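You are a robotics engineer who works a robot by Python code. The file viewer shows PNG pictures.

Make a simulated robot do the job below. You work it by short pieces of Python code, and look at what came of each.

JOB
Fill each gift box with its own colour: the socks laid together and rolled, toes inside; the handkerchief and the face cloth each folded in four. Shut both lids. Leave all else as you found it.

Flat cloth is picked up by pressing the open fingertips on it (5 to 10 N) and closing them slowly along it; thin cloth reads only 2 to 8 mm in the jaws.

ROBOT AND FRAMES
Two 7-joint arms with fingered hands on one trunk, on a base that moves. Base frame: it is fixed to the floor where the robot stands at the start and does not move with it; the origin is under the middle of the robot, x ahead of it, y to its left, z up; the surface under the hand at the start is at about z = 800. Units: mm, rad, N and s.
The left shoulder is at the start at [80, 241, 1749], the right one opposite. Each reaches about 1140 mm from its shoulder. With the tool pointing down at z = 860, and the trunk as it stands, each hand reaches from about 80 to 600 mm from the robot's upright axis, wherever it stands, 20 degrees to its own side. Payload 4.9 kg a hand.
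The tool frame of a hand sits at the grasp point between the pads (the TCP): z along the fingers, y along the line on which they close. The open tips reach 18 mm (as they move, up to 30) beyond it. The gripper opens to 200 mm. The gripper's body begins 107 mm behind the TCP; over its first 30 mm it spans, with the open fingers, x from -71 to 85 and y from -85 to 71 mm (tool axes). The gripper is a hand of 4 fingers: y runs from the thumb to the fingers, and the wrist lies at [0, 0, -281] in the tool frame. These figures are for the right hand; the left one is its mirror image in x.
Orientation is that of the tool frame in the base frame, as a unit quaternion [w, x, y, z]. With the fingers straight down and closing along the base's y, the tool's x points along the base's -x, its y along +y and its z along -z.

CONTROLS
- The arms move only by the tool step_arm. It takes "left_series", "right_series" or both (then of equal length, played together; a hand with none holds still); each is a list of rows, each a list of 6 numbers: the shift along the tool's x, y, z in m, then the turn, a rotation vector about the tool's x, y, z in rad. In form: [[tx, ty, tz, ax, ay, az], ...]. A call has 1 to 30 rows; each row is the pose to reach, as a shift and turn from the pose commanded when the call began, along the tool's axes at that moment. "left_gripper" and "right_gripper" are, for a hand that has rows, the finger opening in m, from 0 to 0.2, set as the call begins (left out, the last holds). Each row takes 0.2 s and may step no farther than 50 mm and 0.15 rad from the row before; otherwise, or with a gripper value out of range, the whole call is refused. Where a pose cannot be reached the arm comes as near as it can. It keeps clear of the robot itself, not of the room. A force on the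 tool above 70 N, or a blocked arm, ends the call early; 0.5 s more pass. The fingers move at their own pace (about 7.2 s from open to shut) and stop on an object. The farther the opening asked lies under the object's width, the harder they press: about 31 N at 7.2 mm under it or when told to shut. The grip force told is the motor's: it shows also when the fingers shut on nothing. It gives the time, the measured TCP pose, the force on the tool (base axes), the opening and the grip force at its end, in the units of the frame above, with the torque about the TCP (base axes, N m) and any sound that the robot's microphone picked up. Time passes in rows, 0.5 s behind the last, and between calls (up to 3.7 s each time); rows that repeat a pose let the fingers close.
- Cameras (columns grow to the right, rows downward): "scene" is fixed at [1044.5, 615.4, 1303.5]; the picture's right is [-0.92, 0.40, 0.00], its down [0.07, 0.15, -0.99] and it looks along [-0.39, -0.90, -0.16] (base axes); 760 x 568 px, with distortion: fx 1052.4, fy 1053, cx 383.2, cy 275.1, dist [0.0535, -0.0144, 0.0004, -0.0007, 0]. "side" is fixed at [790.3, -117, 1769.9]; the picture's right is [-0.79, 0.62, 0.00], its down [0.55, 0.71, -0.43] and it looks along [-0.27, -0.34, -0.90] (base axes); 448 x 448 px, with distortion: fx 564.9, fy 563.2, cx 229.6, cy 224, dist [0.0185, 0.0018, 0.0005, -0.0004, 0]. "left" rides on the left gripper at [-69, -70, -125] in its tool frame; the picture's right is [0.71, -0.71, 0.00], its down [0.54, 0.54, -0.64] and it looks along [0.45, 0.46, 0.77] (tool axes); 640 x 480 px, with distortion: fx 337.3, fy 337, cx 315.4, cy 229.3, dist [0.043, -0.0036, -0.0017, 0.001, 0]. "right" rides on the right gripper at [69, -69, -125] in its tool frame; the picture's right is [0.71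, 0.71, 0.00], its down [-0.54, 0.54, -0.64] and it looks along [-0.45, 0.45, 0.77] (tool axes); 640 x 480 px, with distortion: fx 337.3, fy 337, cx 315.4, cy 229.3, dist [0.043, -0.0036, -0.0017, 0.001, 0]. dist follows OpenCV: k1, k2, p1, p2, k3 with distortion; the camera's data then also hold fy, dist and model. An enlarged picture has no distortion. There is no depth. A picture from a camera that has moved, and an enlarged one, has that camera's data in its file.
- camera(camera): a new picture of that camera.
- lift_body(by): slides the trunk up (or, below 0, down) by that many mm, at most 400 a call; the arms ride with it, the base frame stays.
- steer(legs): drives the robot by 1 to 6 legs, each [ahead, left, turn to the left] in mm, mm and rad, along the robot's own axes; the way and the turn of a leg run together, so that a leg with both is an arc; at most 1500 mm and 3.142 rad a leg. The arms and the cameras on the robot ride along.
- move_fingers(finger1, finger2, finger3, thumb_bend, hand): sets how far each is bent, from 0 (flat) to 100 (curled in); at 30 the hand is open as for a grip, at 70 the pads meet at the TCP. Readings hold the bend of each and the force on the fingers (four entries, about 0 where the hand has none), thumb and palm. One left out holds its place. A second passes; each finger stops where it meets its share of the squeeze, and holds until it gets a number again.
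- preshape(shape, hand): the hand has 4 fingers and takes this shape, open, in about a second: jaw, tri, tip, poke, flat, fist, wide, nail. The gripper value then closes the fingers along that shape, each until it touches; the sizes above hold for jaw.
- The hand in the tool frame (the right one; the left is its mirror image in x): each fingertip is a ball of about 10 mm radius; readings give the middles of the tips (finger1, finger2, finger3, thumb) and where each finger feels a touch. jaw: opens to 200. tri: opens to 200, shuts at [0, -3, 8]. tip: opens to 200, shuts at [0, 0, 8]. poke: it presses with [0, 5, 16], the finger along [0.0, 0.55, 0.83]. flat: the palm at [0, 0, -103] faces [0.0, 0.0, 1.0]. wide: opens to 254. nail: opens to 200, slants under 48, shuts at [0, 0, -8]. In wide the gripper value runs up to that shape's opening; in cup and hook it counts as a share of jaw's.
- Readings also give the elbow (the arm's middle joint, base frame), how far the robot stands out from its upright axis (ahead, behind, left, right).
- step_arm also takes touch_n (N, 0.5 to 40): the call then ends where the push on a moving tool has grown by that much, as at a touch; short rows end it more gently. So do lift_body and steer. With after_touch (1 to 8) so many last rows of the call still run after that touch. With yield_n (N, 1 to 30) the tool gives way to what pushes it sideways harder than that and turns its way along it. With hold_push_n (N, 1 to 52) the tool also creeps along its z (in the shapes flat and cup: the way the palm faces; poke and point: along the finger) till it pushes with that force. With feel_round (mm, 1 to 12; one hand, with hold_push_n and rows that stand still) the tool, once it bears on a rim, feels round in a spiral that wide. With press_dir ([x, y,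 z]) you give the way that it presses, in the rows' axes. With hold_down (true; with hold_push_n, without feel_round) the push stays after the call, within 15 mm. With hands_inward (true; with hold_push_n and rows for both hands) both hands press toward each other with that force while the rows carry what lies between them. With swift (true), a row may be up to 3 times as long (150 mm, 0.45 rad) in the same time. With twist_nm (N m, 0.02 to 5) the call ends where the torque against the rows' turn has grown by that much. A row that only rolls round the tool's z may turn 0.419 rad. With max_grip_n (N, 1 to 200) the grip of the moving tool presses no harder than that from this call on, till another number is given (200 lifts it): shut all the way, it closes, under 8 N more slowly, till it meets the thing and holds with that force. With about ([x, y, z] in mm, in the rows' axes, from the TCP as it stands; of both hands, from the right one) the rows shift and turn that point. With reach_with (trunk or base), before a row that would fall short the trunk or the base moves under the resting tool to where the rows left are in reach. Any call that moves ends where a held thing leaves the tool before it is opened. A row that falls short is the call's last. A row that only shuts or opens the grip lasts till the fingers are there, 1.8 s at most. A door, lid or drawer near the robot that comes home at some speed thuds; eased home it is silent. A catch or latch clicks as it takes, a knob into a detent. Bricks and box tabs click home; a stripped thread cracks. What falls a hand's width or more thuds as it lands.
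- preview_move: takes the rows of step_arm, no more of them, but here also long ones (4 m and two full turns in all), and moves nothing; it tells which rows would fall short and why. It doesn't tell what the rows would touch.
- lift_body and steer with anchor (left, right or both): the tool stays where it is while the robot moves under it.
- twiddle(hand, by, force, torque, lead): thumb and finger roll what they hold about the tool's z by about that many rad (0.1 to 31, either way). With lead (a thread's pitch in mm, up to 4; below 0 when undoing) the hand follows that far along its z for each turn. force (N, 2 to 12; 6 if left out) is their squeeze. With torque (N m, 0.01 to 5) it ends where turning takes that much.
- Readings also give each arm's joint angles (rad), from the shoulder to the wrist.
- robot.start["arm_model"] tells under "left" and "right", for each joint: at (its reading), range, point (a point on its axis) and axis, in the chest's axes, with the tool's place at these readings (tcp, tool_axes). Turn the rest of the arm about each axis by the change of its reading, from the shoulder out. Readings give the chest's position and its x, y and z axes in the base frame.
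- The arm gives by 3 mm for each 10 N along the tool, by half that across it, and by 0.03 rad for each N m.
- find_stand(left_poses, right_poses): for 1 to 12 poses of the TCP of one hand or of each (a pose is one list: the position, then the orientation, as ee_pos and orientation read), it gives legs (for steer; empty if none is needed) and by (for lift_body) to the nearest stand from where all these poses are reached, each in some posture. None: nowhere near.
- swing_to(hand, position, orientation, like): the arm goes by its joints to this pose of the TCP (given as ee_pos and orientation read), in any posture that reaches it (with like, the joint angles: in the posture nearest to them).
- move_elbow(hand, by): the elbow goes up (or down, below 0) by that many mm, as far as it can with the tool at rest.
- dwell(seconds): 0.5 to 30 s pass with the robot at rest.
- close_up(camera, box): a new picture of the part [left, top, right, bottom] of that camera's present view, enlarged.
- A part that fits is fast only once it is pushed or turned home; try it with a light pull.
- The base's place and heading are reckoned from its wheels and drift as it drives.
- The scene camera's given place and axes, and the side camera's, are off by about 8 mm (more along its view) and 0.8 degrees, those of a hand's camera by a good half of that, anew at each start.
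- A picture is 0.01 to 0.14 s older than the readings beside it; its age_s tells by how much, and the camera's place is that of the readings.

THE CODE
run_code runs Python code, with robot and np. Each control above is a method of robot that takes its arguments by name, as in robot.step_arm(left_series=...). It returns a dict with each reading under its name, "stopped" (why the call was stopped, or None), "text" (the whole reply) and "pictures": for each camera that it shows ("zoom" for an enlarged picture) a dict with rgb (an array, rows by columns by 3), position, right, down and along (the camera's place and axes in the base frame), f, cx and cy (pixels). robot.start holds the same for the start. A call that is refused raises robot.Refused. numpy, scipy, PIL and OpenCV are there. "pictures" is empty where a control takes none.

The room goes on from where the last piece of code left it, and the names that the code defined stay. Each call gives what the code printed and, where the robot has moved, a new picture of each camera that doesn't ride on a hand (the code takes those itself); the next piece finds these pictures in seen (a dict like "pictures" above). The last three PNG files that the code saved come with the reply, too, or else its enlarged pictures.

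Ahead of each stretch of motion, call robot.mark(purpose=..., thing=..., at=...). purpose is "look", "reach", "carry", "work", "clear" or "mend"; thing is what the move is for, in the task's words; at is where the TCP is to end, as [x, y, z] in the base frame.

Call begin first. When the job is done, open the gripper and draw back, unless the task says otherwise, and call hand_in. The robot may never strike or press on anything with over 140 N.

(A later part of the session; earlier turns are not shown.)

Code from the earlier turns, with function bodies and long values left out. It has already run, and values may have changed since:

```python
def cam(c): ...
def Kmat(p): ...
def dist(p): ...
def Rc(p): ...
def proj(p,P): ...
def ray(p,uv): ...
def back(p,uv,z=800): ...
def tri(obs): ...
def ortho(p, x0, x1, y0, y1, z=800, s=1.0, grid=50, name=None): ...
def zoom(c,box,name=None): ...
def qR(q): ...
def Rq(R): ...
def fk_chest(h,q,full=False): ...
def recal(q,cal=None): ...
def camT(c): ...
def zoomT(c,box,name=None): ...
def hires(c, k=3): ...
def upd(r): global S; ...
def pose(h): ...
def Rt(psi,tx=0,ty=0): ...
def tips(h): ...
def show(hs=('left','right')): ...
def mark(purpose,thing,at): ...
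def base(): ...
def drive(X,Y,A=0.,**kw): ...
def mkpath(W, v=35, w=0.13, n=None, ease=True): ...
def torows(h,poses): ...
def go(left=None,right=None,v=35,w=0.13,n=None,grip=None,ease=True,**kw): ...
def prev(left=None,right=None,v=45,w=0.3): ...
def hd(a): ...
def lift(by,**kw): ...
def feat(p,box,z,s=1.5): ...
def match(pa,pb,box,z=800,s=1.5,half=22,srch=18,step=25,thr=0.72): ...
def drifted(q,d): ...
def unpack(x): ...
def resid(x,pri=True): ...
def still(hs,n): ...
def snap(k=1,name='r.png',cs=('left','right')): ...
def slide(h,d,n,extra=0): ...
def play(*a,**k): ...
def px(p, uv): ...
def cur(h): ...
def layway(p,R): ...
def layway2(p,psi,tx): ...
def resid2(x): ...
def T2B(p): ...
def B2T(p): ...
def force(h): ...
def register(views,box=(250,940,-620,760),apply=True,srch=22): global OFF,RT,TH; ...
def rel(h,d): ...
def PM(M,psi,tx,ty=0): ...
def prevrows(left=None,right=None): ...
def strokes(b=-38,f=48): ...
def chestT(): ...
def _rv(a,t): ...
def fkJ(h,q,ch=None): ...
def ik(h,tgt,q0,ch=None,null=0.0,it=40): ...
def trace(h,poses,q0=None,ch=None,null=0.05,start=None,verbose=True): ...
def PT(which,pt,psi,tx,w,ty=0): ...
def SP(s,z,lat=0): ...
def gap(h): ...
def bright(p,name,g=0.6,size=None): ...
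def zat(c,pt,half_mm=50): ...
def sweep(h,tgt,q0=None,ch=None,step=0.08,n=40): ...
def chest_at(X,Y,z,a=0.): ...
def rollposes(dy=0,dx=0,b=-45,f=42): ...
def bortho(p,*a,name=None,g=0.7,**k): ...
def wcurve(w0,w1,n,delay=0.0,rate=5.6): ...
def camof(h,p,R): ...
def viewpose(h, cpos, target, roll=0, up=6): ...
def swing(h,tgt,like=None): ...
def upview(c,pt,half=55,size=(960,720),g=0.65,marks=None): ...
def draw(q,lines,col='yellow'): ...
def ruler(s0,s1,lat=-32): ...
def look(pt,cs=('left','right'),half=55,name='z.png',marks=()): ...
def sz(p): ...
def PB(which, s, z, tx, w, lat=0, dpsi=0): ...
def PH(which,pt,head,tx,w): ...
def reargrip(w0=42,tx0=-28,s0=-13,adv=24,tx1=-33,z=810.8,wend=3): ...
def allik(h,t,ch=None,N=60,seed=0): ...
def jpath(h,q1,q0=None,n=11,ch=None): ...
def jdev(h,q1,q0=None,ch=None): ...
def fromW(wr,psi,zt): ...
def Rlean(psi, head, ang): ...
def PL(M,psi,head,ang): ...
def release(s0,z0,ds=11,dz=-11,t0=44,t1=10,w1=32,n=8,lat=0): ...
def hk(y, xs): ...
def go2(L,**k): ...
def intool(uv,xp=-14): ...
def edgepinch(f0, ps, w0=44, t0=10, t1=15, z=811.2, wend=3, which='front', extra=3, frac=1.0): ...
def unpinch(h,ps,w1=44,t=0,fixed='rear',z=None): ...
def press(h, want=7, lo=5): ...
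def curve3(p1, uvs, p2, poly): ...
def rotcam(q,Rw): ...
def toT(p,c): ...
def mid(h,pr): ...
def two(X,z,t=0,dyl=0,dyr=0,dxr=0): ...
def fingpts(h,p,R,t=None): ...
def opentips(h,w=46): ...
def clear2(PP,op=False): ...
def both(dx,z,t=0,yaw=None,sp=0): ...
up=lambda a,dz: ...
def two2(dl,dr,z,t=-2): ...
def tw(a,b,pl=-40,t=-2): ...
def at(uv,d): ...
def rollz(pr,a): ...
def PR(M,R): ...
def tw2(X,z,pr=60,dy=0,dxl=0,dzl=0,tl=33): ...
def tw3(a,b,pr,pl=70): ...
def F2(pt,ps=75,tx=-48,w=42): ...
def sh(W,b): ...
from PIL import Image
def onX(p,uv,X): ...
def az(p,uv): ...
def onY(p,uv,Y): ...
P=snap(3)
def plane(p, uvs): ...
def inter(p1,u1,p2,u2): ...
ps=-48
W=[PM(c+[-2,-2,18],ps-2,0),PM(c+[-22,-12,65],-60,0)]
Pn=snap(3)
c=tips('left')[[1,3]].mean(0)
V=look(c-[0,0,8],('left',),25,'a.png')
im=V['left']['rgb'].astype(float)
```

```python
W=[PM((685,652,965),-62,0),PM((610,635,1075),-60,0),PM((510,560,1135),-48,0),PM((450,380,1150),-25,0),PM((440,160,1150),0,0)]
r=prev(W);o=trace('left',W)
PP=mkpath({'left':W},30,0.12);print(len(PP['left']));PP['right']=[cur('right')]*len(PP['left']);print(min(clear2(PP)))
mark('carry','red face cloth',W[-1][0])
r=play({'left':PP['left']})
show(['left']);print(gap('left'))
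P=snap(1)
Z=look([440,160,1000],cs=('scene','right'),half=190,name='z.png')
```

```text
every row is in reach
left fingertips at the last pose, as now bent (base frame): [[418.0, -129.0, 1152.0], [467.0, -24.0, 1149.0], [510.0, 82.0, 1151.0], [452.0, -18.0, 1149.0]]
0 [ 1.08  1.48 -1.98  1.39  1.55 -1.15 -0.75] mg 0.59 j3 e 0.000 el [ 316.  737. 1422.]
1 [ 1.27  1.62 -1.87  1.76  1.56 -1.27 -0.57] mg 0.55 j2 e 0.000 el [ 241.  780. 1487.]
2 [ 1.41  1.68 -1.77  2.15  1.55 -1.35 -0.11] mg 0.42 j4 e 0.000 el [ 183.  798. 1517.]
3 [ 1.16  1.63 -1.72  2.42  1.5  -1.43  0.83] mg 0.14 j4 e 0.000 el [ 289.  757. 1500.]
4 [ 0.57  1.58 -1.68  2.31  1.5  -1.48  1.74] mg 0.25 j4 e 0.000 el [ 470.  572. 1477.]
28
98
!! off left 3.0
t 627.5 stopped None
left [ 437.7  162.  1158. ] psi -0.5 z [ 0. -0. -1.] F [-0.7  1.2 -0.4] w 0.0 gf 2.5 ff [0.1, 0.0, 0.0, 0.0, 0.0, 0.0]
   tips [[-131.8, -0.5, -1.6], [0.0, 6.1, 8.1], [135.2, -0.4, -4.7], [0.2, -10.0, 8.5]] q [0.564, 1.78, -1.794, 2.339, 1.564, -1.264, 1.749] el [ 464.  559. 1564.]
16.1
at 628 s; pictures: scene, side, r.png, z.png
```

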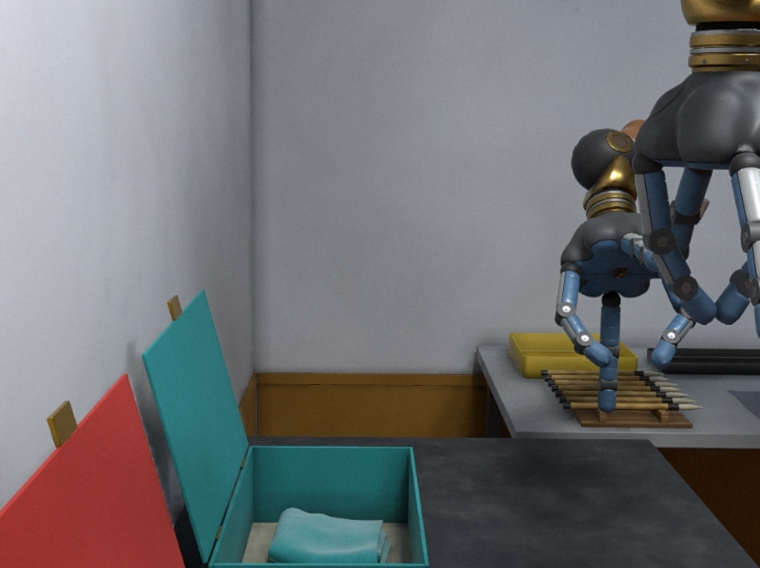

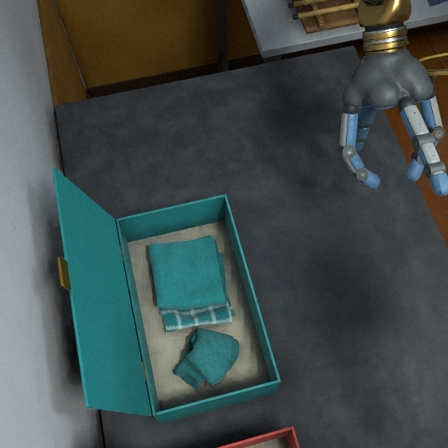

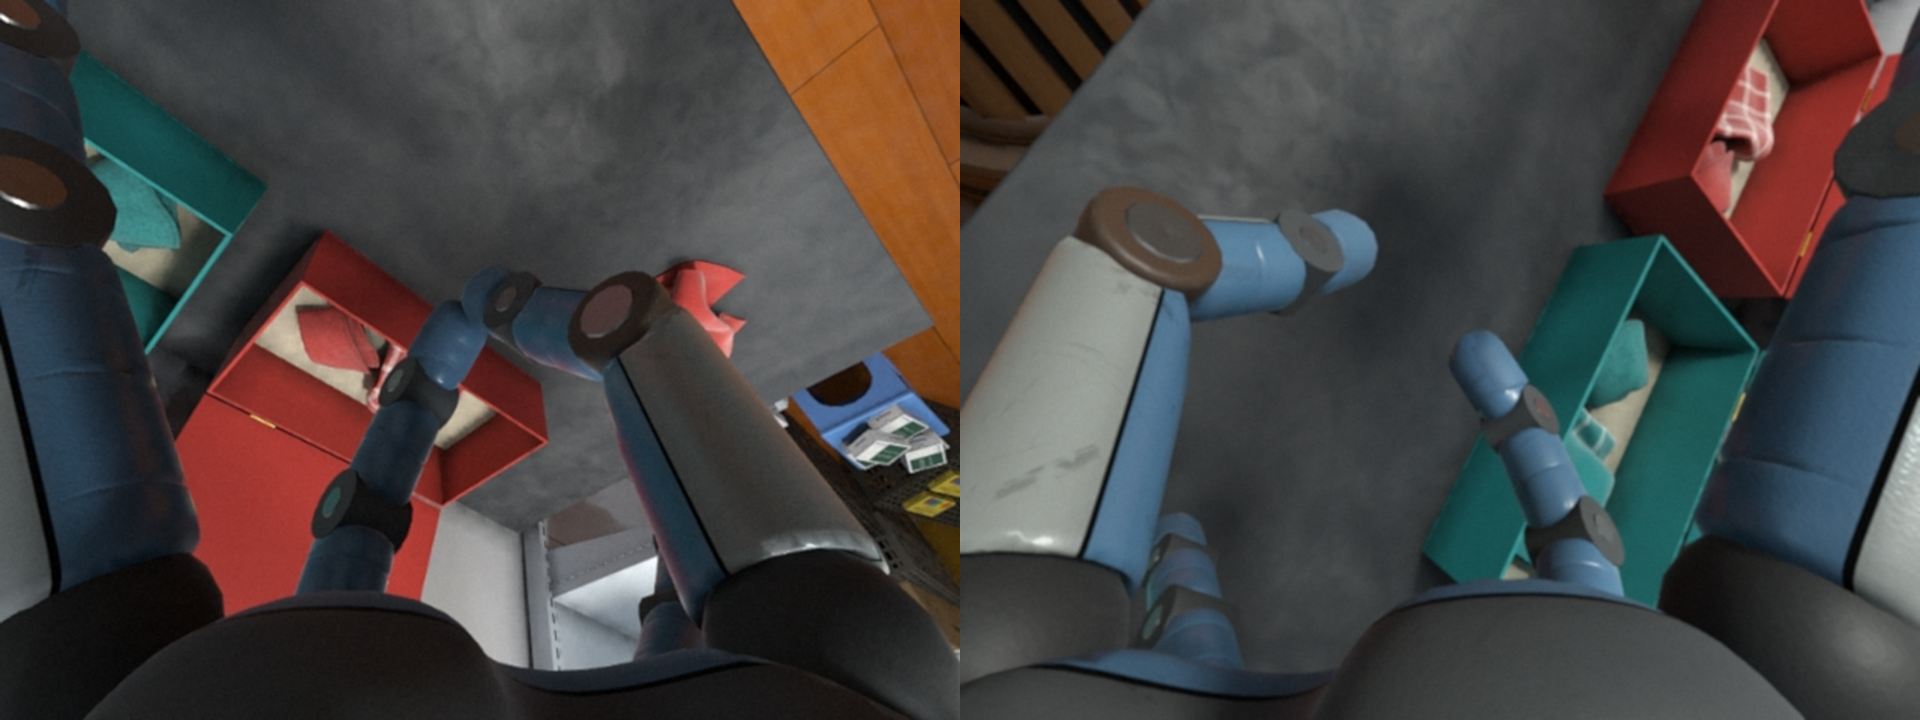

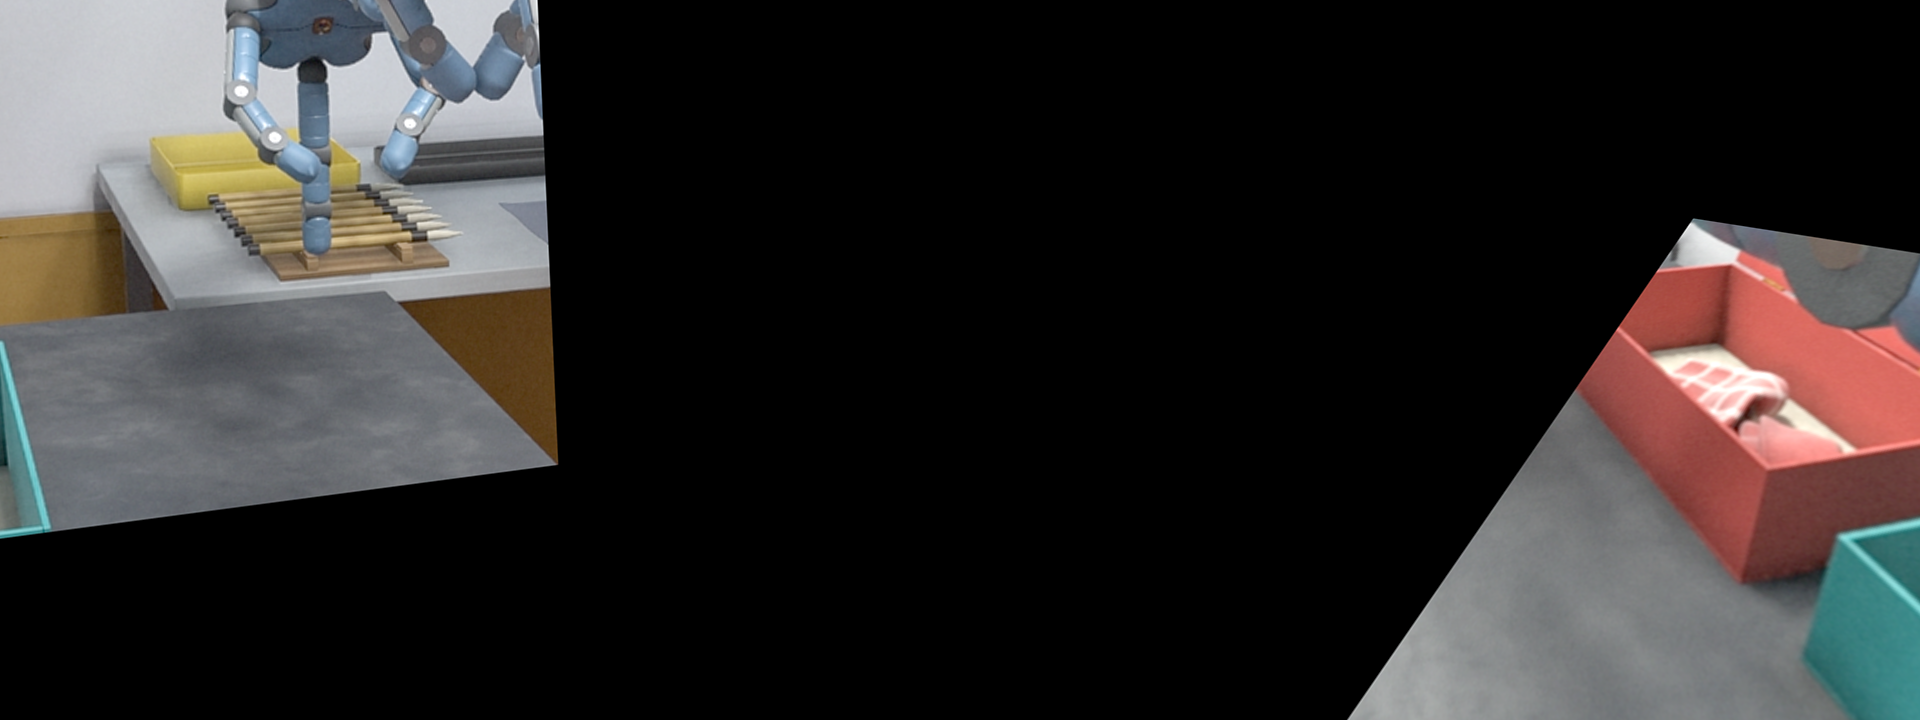

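```python
P=snap(3)
a=bortho(P['left'],340,700,400,760,z=805,s=2.5,grid=20,name='b.png')
```

```text
at 628 s; pictures: r.png, b.png
```

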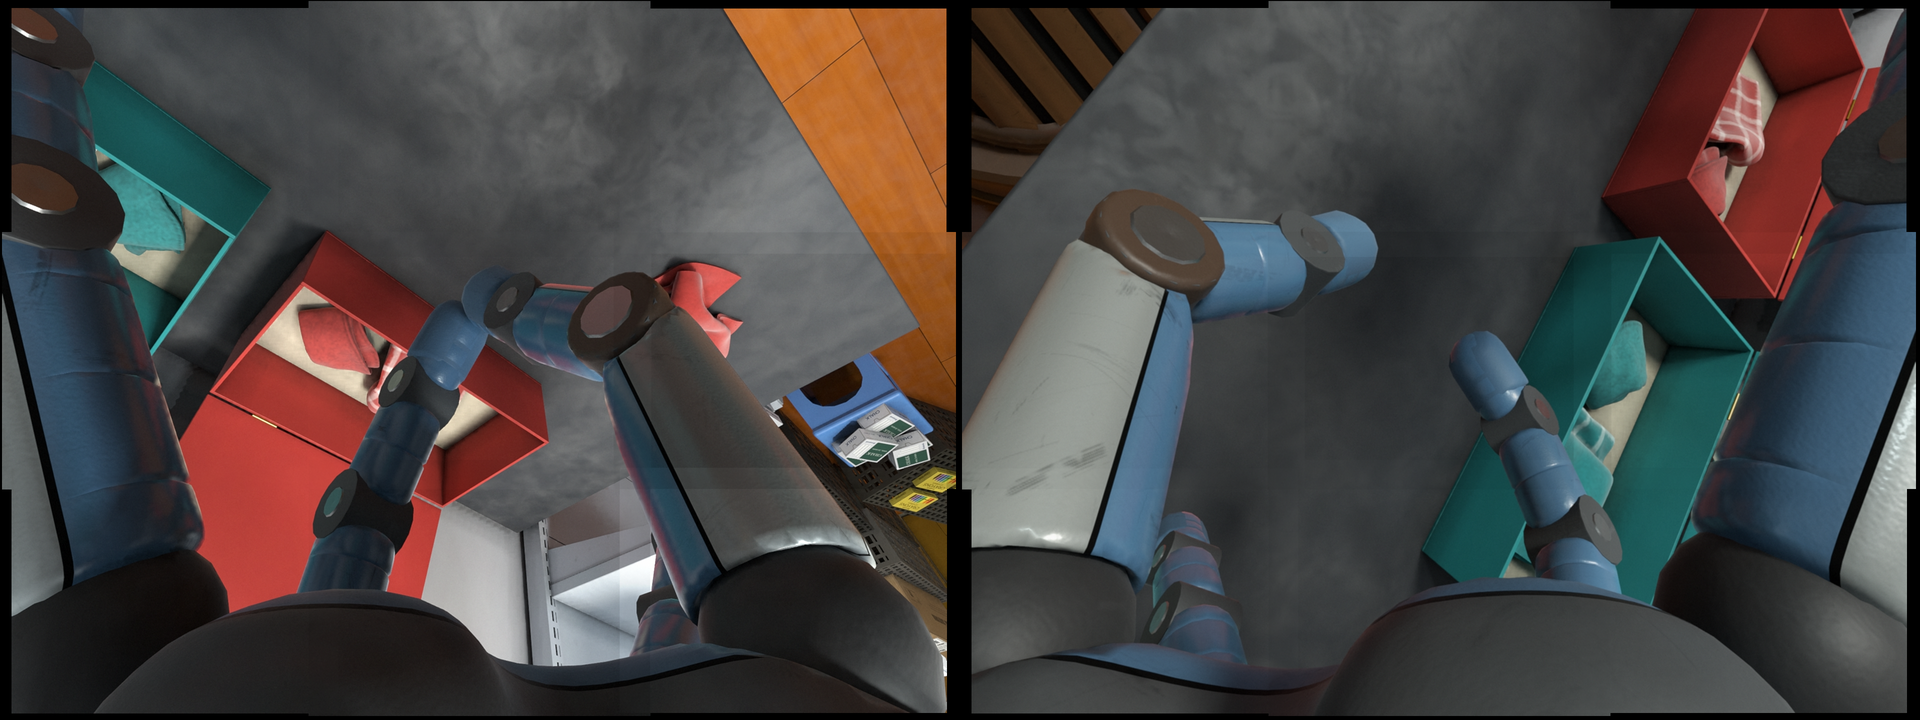

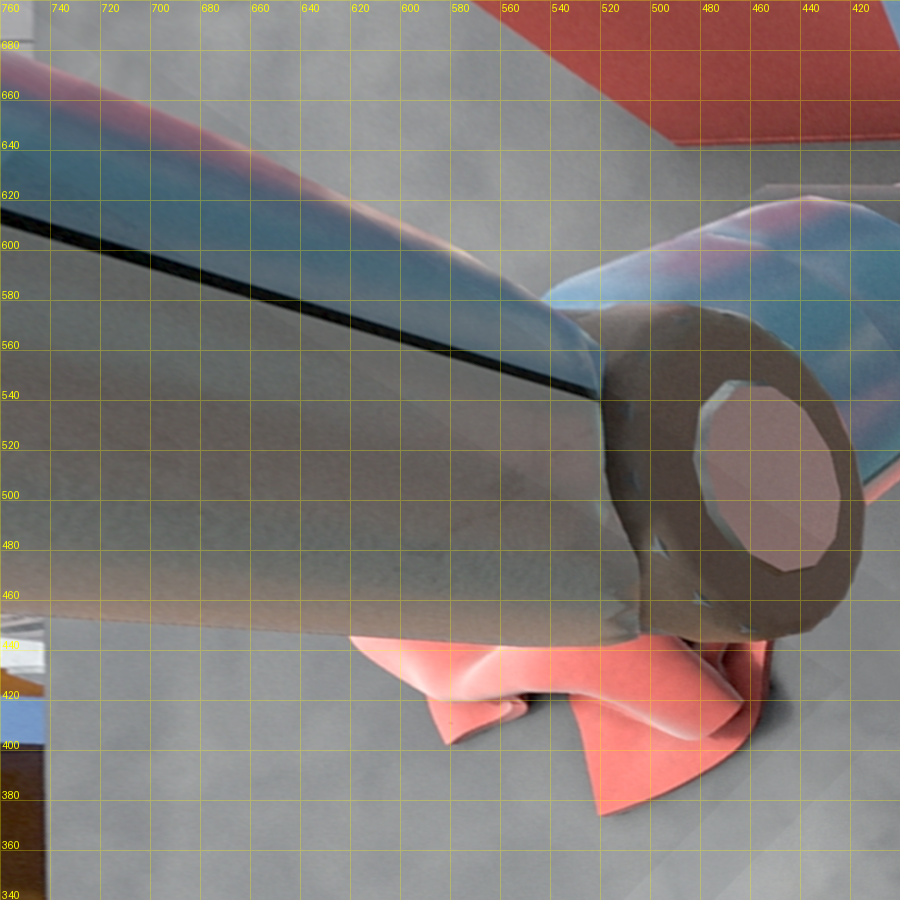

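```python
W=[PM((430,330,1060),-8,0),PM((410,520,950),-35,0)]
r=prev(W);o=trace('left',W)
mark('mend','red face cloth',W[-1][0])
r=go(W,v=40,grip={'left':52})
show(['left'])
P=snap(3)
a=bortho(P['left'],340,640,400,700,z=805,s=3,grid=20,name='b.png')
```

```text
every row is in reach
left fingertips at the last pose, as now bent (base frame): [[468.0, 247.0, 959.0], [583.0, 312.0, 950.0], [694.0, 388.0, 963.0], [574.0, 326.0, 950.0]]
0 [ 0.98  1.64 -2.    2.42  1.29 -1.24  1.34] mg 0.15 j4 e 0.000 el [ 354.  711. 1494.]
1 [ 1.36  1.6  -2.27  2.26  1.11 -1.03  0.41] mg 0.30 j3 e 0.000 el [ 198.  793. 1468.]
t 631.0 stopped None
left [408.1 519.5 957.6] psi -34.9 z [ 0. -0. -1.] F [-0.3  2.  -0.7] w 53.3 gf 0.0 ff [0.1, 0.0, 0.0, 0.1, 0.0, 0.1]
   tips [[-139.6, -0.2, -8.0], [0.5, 35.8, 8.3], [145.3, 0.6, -13.0], [-0.5, -35.5, 7.9]] q [1.314, 1.662, -2.325, 2.258, 1.105, -0.944, 0.456] el [ 214.  785. 1496.]
at 631 s; pictures: scene, side, r.png, b.png
```

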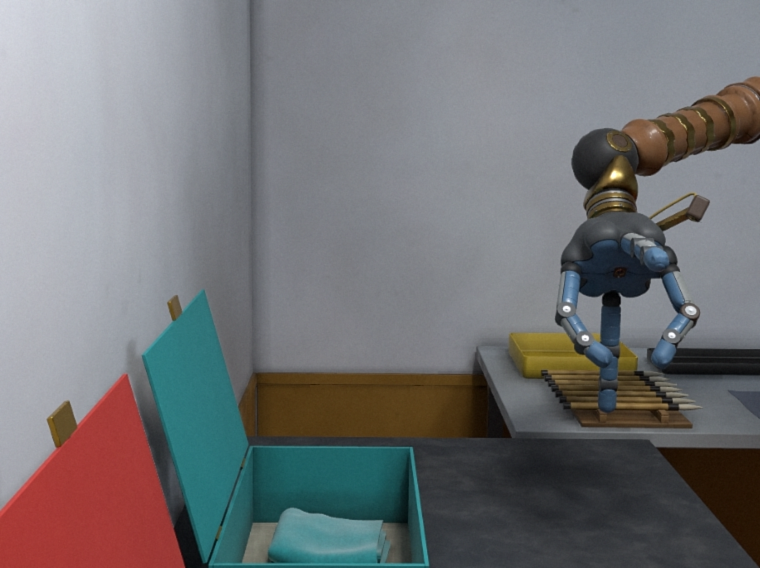

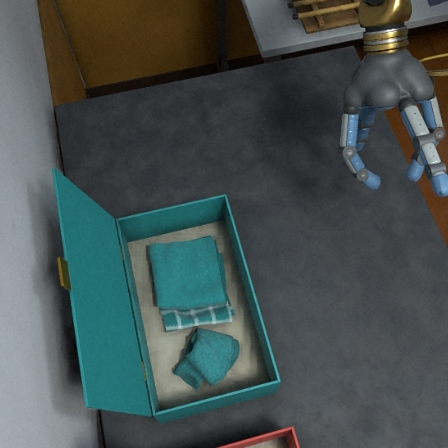

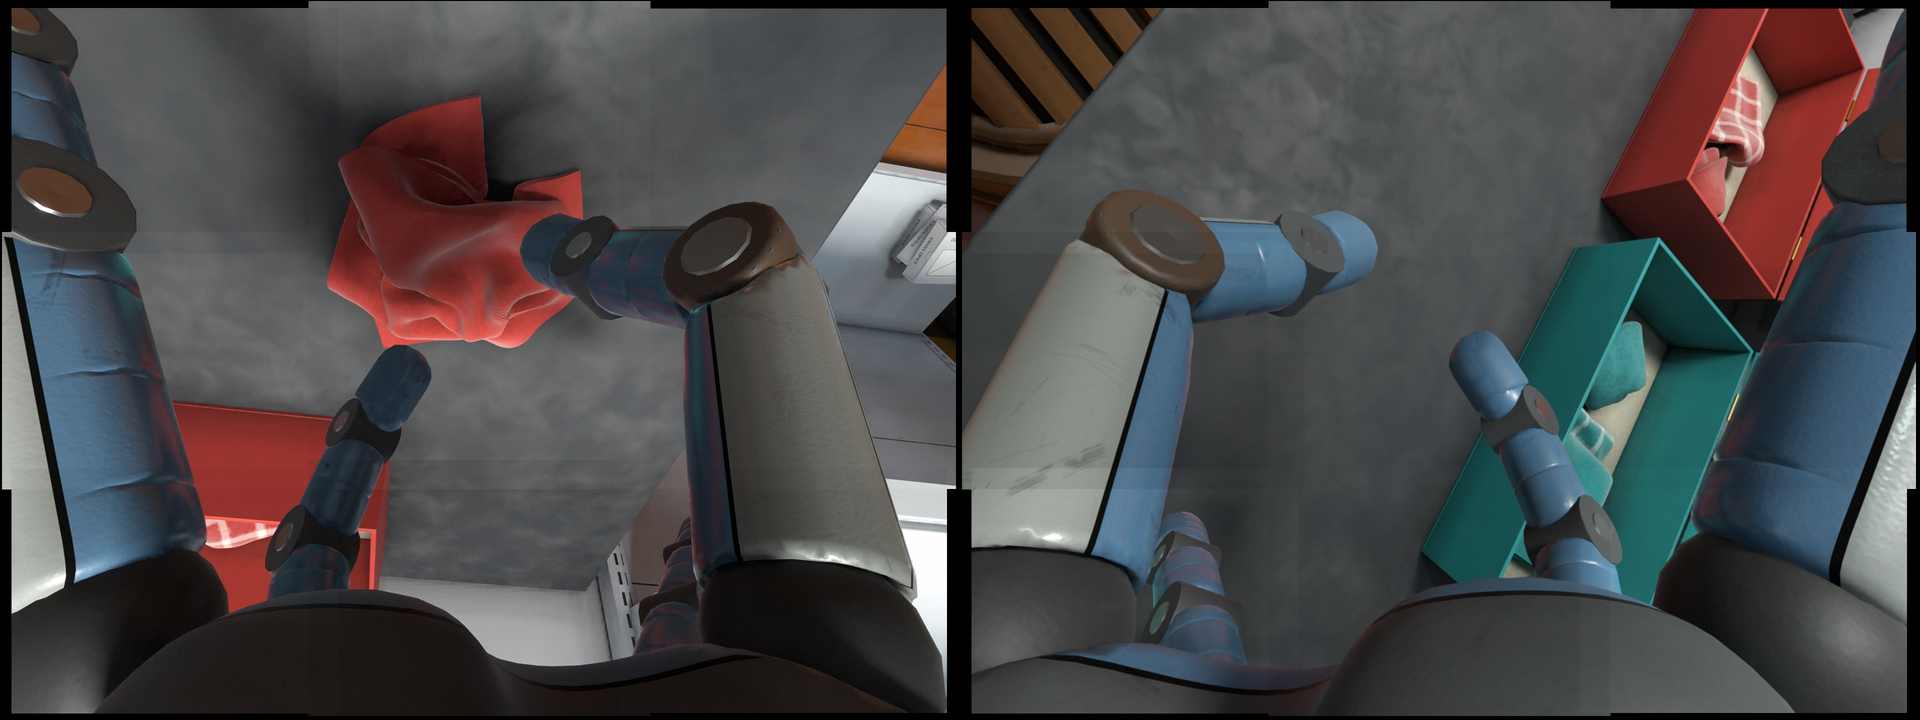

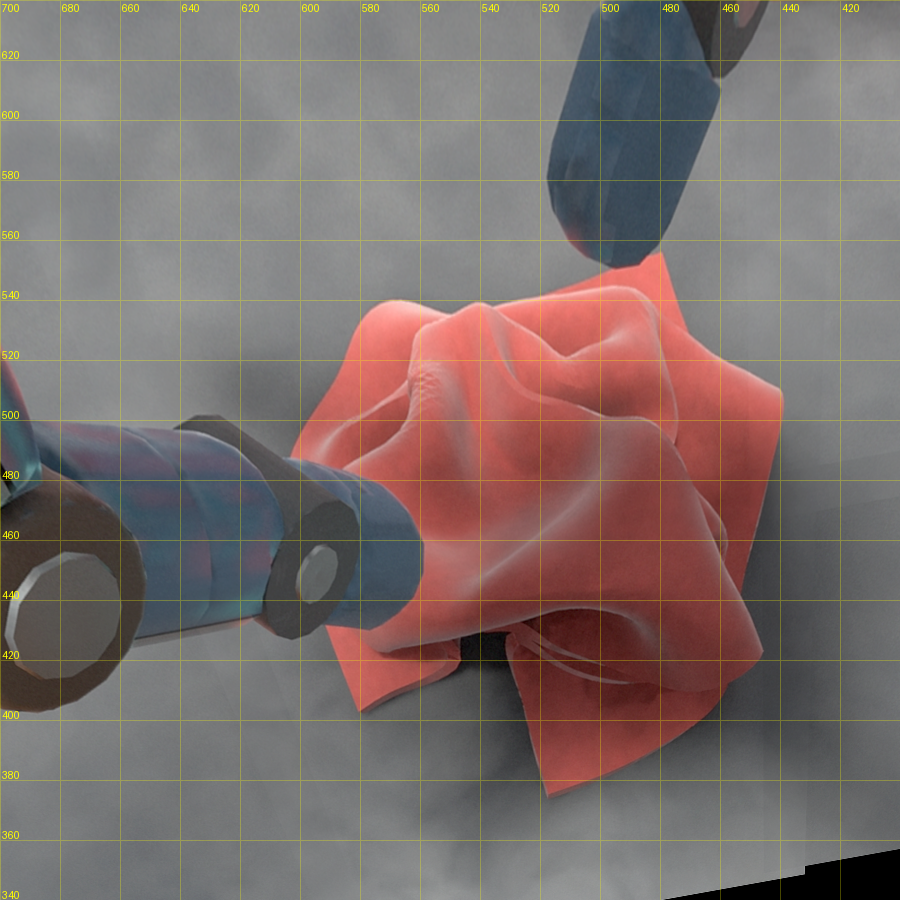

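```python
V=look((430,485,825),('left',),70,'a.png')
im=V['left']['rgb'].astype(float)
Image.fromarray(np.clip((im/255)**0.75*300,0,255).astype(np.uint8)).save('a.png')
V2=look((430,485,825),('right','scene'),100,'b.png')
```

```text
at 631 s; pictures: a.png, b.png
```

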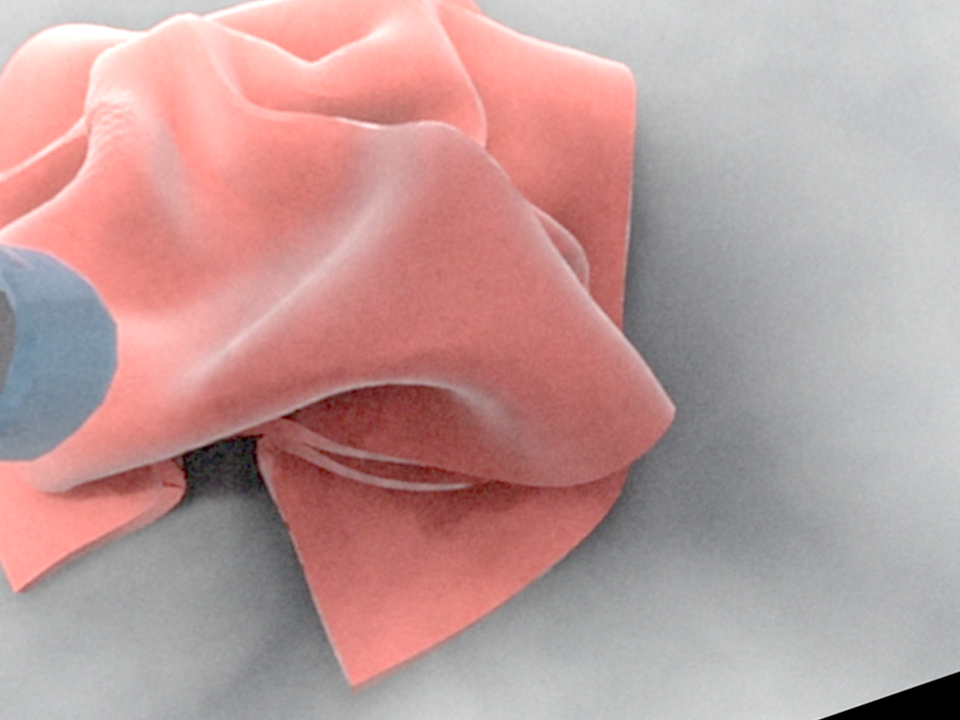

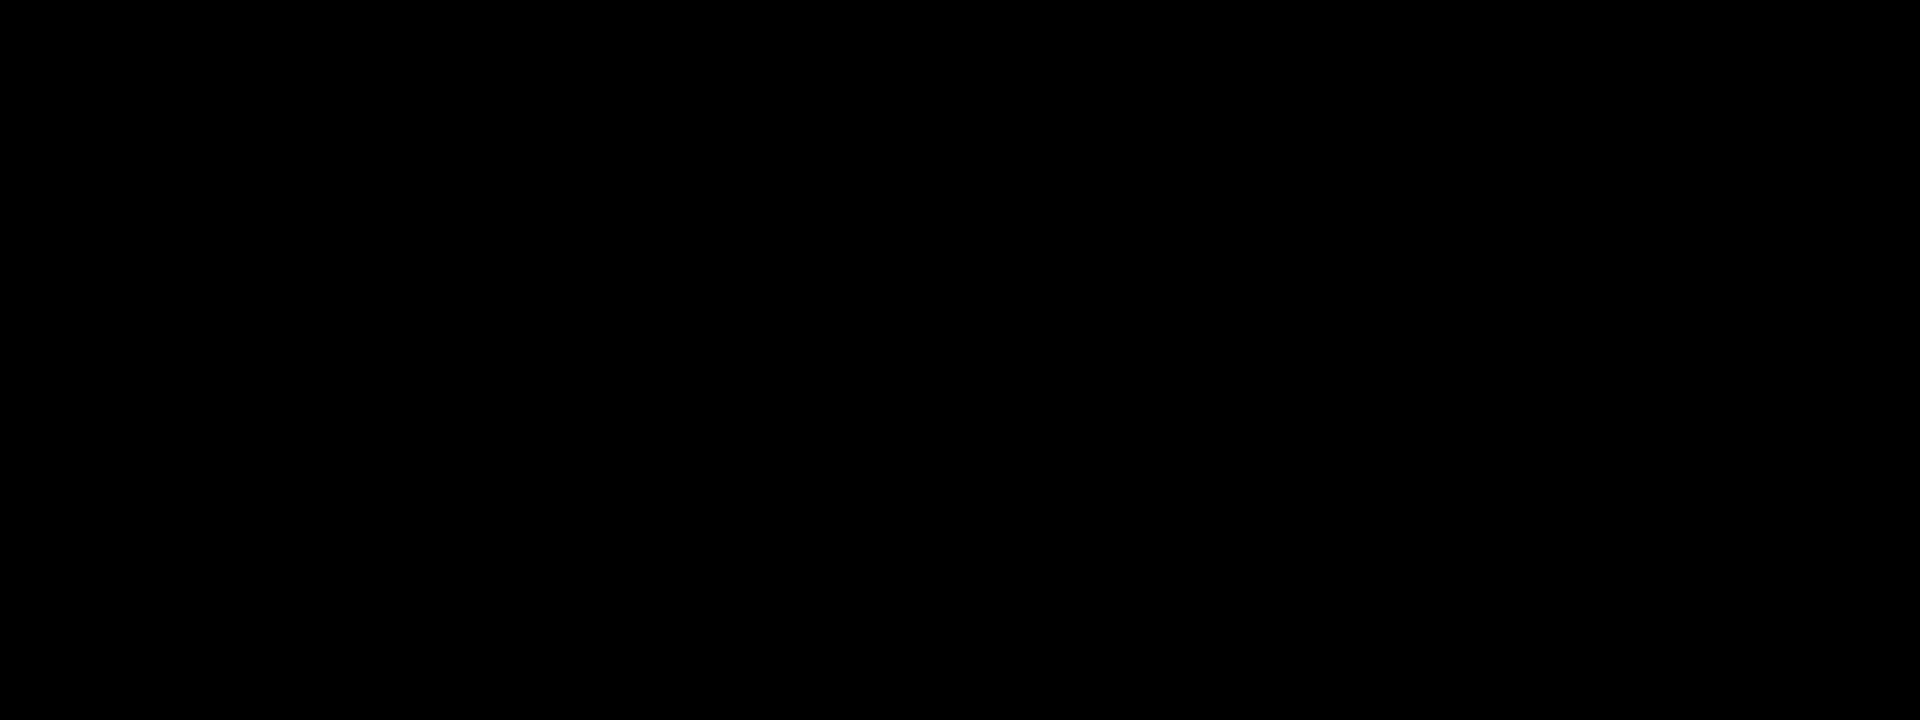

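```python
G=np.array([427,463,815.5]);ps=-35
W=[PM(G+[-6,8,60],ps,0,2),PM(G,ps,0,2)]
mark('mend','red face cloth',W[-1][0])
r=go(W,v=25)
print(force('left'),tips('left').round())
V=look(G,('left',),70,'a.png')
```

```text
[ 0.03046174  2.19295966 -0.1       ] [[347. 348. 826.]
 [457. 443. 815.]
 [510. 581. 842.]
 [398. 483. 815.]]
at 633 s; pictures: scene, side, a.png
```

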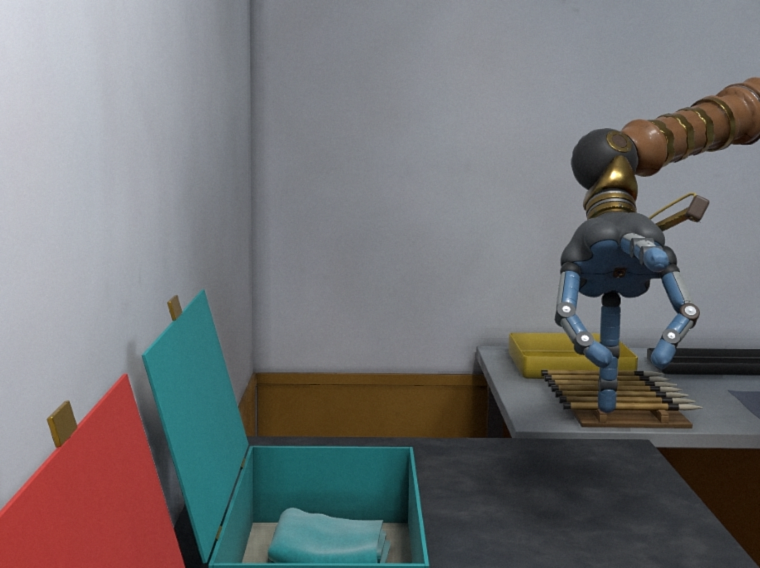

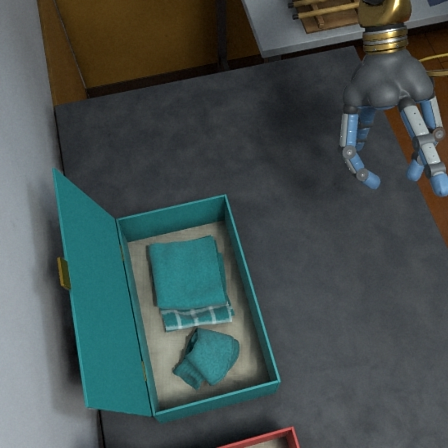

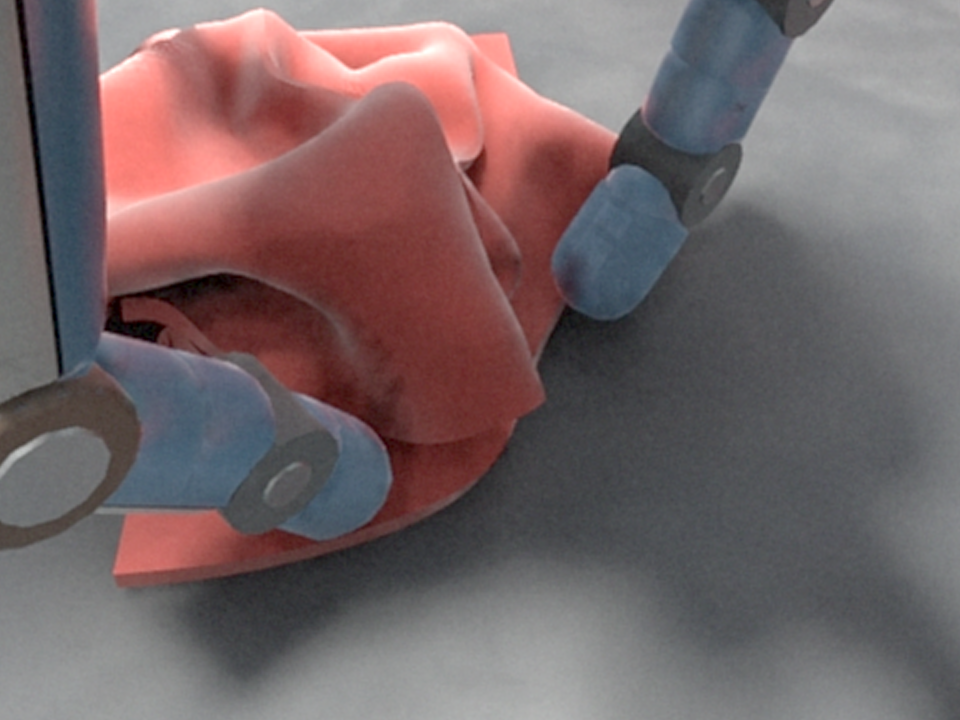

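```python
Vp=V
V=look((422,455,822),('left',),28,'a.png')
im=V['left']['rgb'].astype(float)
Image.fromarray(np.clip((im/255)**0.7*330,0,255).astype(np.uint8)).save('a.png')
print('tip',tri([(Vp['left'],(543,400)),(P['left'],proj(P['left'],(423,446,805))[0])]))
print('peak',tri([(Vp['left'],(410,85)),(P['left'],proj(P['left'],(500,488,805))[0])]))
```

```text
tip (array([416.5, 449.2, 820.1]), array([0.2, 0.2]))
peak (array([476.4, 488.8, 840.4]), array([1.3, 1.3]))
at 633 s; pictures: a.png
```

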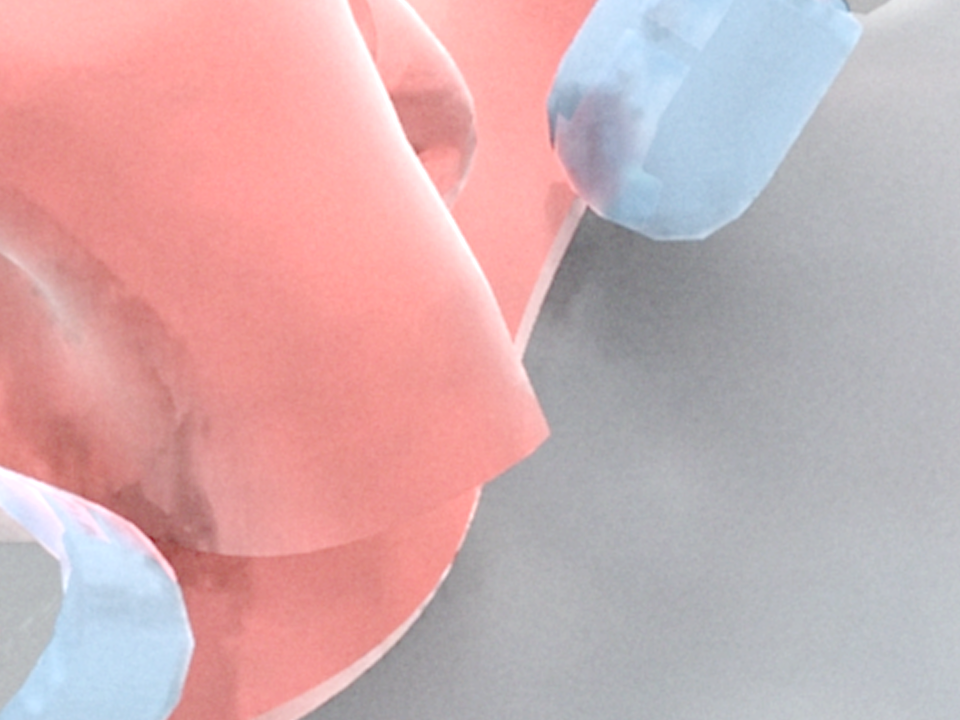

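```python
G2=np.array([428,465,821.])
rows=[PM(G+[0,0,4],ps,-6,2),PM(G2,ps,-9,2)]+[PM(G2,ps,-9,2)]*11
mark('mend','red face cloth',rows[-1][0])
r=play({'left':rows},{'left':0})
print(gap('left'));show(['left'])
V=look(G2,('left',),55,'a.png')
```

```text
20.3
t 636.1 stopped None
left [427.2 465.7 829. ] psi -34.6 z [ 0.15 -0.06 -0.99] F [-0.3  0.9  0.9] w 0.0 gf 14.0 ff [0.0, 0.1, 0.0, 0.0, 0.1, 0.1]
   tips [[-131.7, -0.2, -1.1], [-0.6, 9.3, 12.5], [131.7, 0.2, -0.5], [-0.2, -10.9, 10.3]] q [1.335, 1.332, -2.428, 2.096, 0.702, -0.909, 0.557] el [ 197.  768. 1344.]
at 636 s; pictures: scene, side, a.png
```

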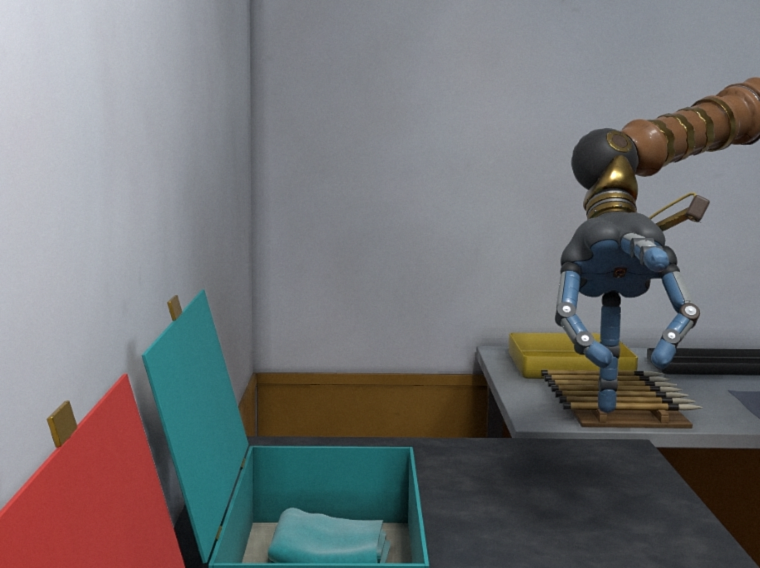

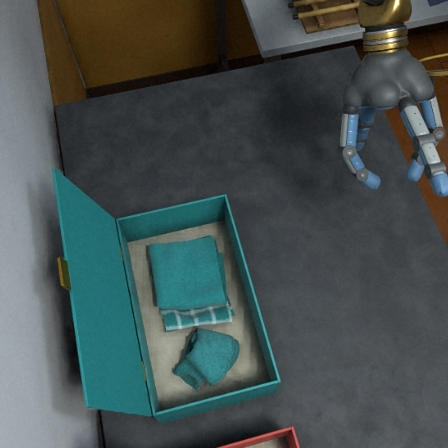

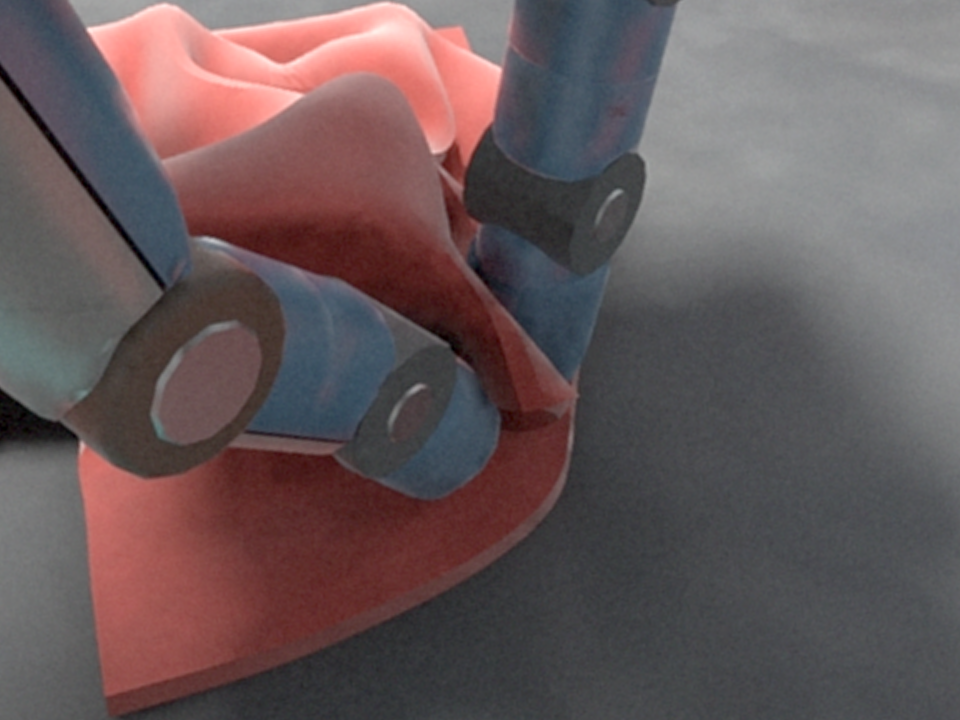

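```python
WL=[PM((435,472,900),ps,-3),PM((460,450,1060),-40,0),PM((490,300,1160),-45,0),PM((515,40,1170),-50,0)]
WR=[PM((426,-155,1038),0,0,48),PM((423,-180,1030),0,0,57),PM((420,-210,1020),0,0,67),PM((420,-235,1015),0,0,76)]
r=prev(WL,WR);o=trace('left',WL);o=trace('right',WR)
PP=mkpath({'left':WL,'right':WR},30,0.12);print(len(PP['left']),min(clear2(PP)))
mark('carry','red face cloth',WL[-1][0])
r=play(PP,{'right':46})
show();print(gap('left'))
Z=look([515,40,1010],cs=('scene','right'),half=190,name='z.png')
Z2=look([515,40,1010],cs=('side','left'),half=160,name='z2.png')
```

```text
every row is in reach
left fingertips at the last pose, as now bent (base frame): [[362.0, -204.0, 1178.0], [491.0, -175.0, 1164.0], [615.0, -128.0, 1178.0], [485.0, -156.0, 1166.0]]
right fingertips at the last pose, as now bent (base frame): [[296.0, -367.0, 1161.0], [319.0, -393.0, 1015.0], [268.0, -432.0, 878.0], [263.0, -368.0, 1015.0]]
0 [ 1.34  1.39 -2.24  2.18  0.97 -1.12  0.43] mg 0.32 j3 e 0.000 el [ 202.  780. 1373.]
1 [ 1.28  1.57 -1.93  2.32  1.32 -1.31  0.38] mg 0.24 j4 e 0.000 el [ 238.  781. 1466.]
2 [ 0.92  1.62 -1.68  2.31  1.53 -1.46  0.6 ] mg 0.26 j4 e 0.000 el [ 373.  695. 1498.]
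3 [ 0.29  1.61 -1.65  1.95  1.58 -1.49  0.79] mg 0.52 j6 e 0.000 el [ 510.  453. 1493.]
0 [ 1.63  1.36 -2.06  2.09  2.   -0.95  0.17] mg 0.24 j1 e 0.000 el [  79. -552. 1368.]
1 [ 1.67  1.32 -2.09  1.95  2.22 -1.02 -0.1 ] mg 0.20 j1 e 0.000 el [  62. -547. 1349.]
2 [ 1.69  1.25 -2.1   1.77  2.4  -1.18 -0.32] mg 0.18 j1 e 0.000 el [  55. -536. 1320.]
3 [ 1.69  1.16 -2.08  1.59  2.5  -1.36 -0.43] mg 0.18 j1 e 0.000 el [  56. -521. 1284.]
25 176
t 642.3 stopped None
left [ 516.4   39.7 1177. ] psi -49.9 z [ 0. -0. -1.] F [ 0.2  1.3 -1.9] w 0.0 gf 14.0 ff [0.0, 0.0, 0.1, 0.1, 0.1, 0.0]
   tips [[-128.5, -0.3, 0.5], [-0.6, 9.3, 12.5], [114.0, 0.0, 6.0], [-0.2, -10.9, 10.3]] q [0.288, 1.78, -1.777, 1.977, 1.681, -1.299, 0.787] el [ 503.  445. 1565.]
right [ 420.1 -243.2 1016.1] psi 0.5 z [-0.    0.97 -0.25] F [ 3.1 -0.2 -0.7] w 45.0 gf 0.1 ff [0.0, 0.2, 0.0, 0.0, 0.1, 0.1]
   tips [[146.0, -0.5, -13.4], [0.0, 33.0, 8.5], [-146.4, -0.9, -12.8], [-0.5, -31.9, 7.9]] q [1.773, 1.033, -1.97, 1.62, 2.328, -1.449, -0.298] el [  30. -498. 1238.]
20.3
at 644 s; pictures: scene, side, z.png, z2.png
```

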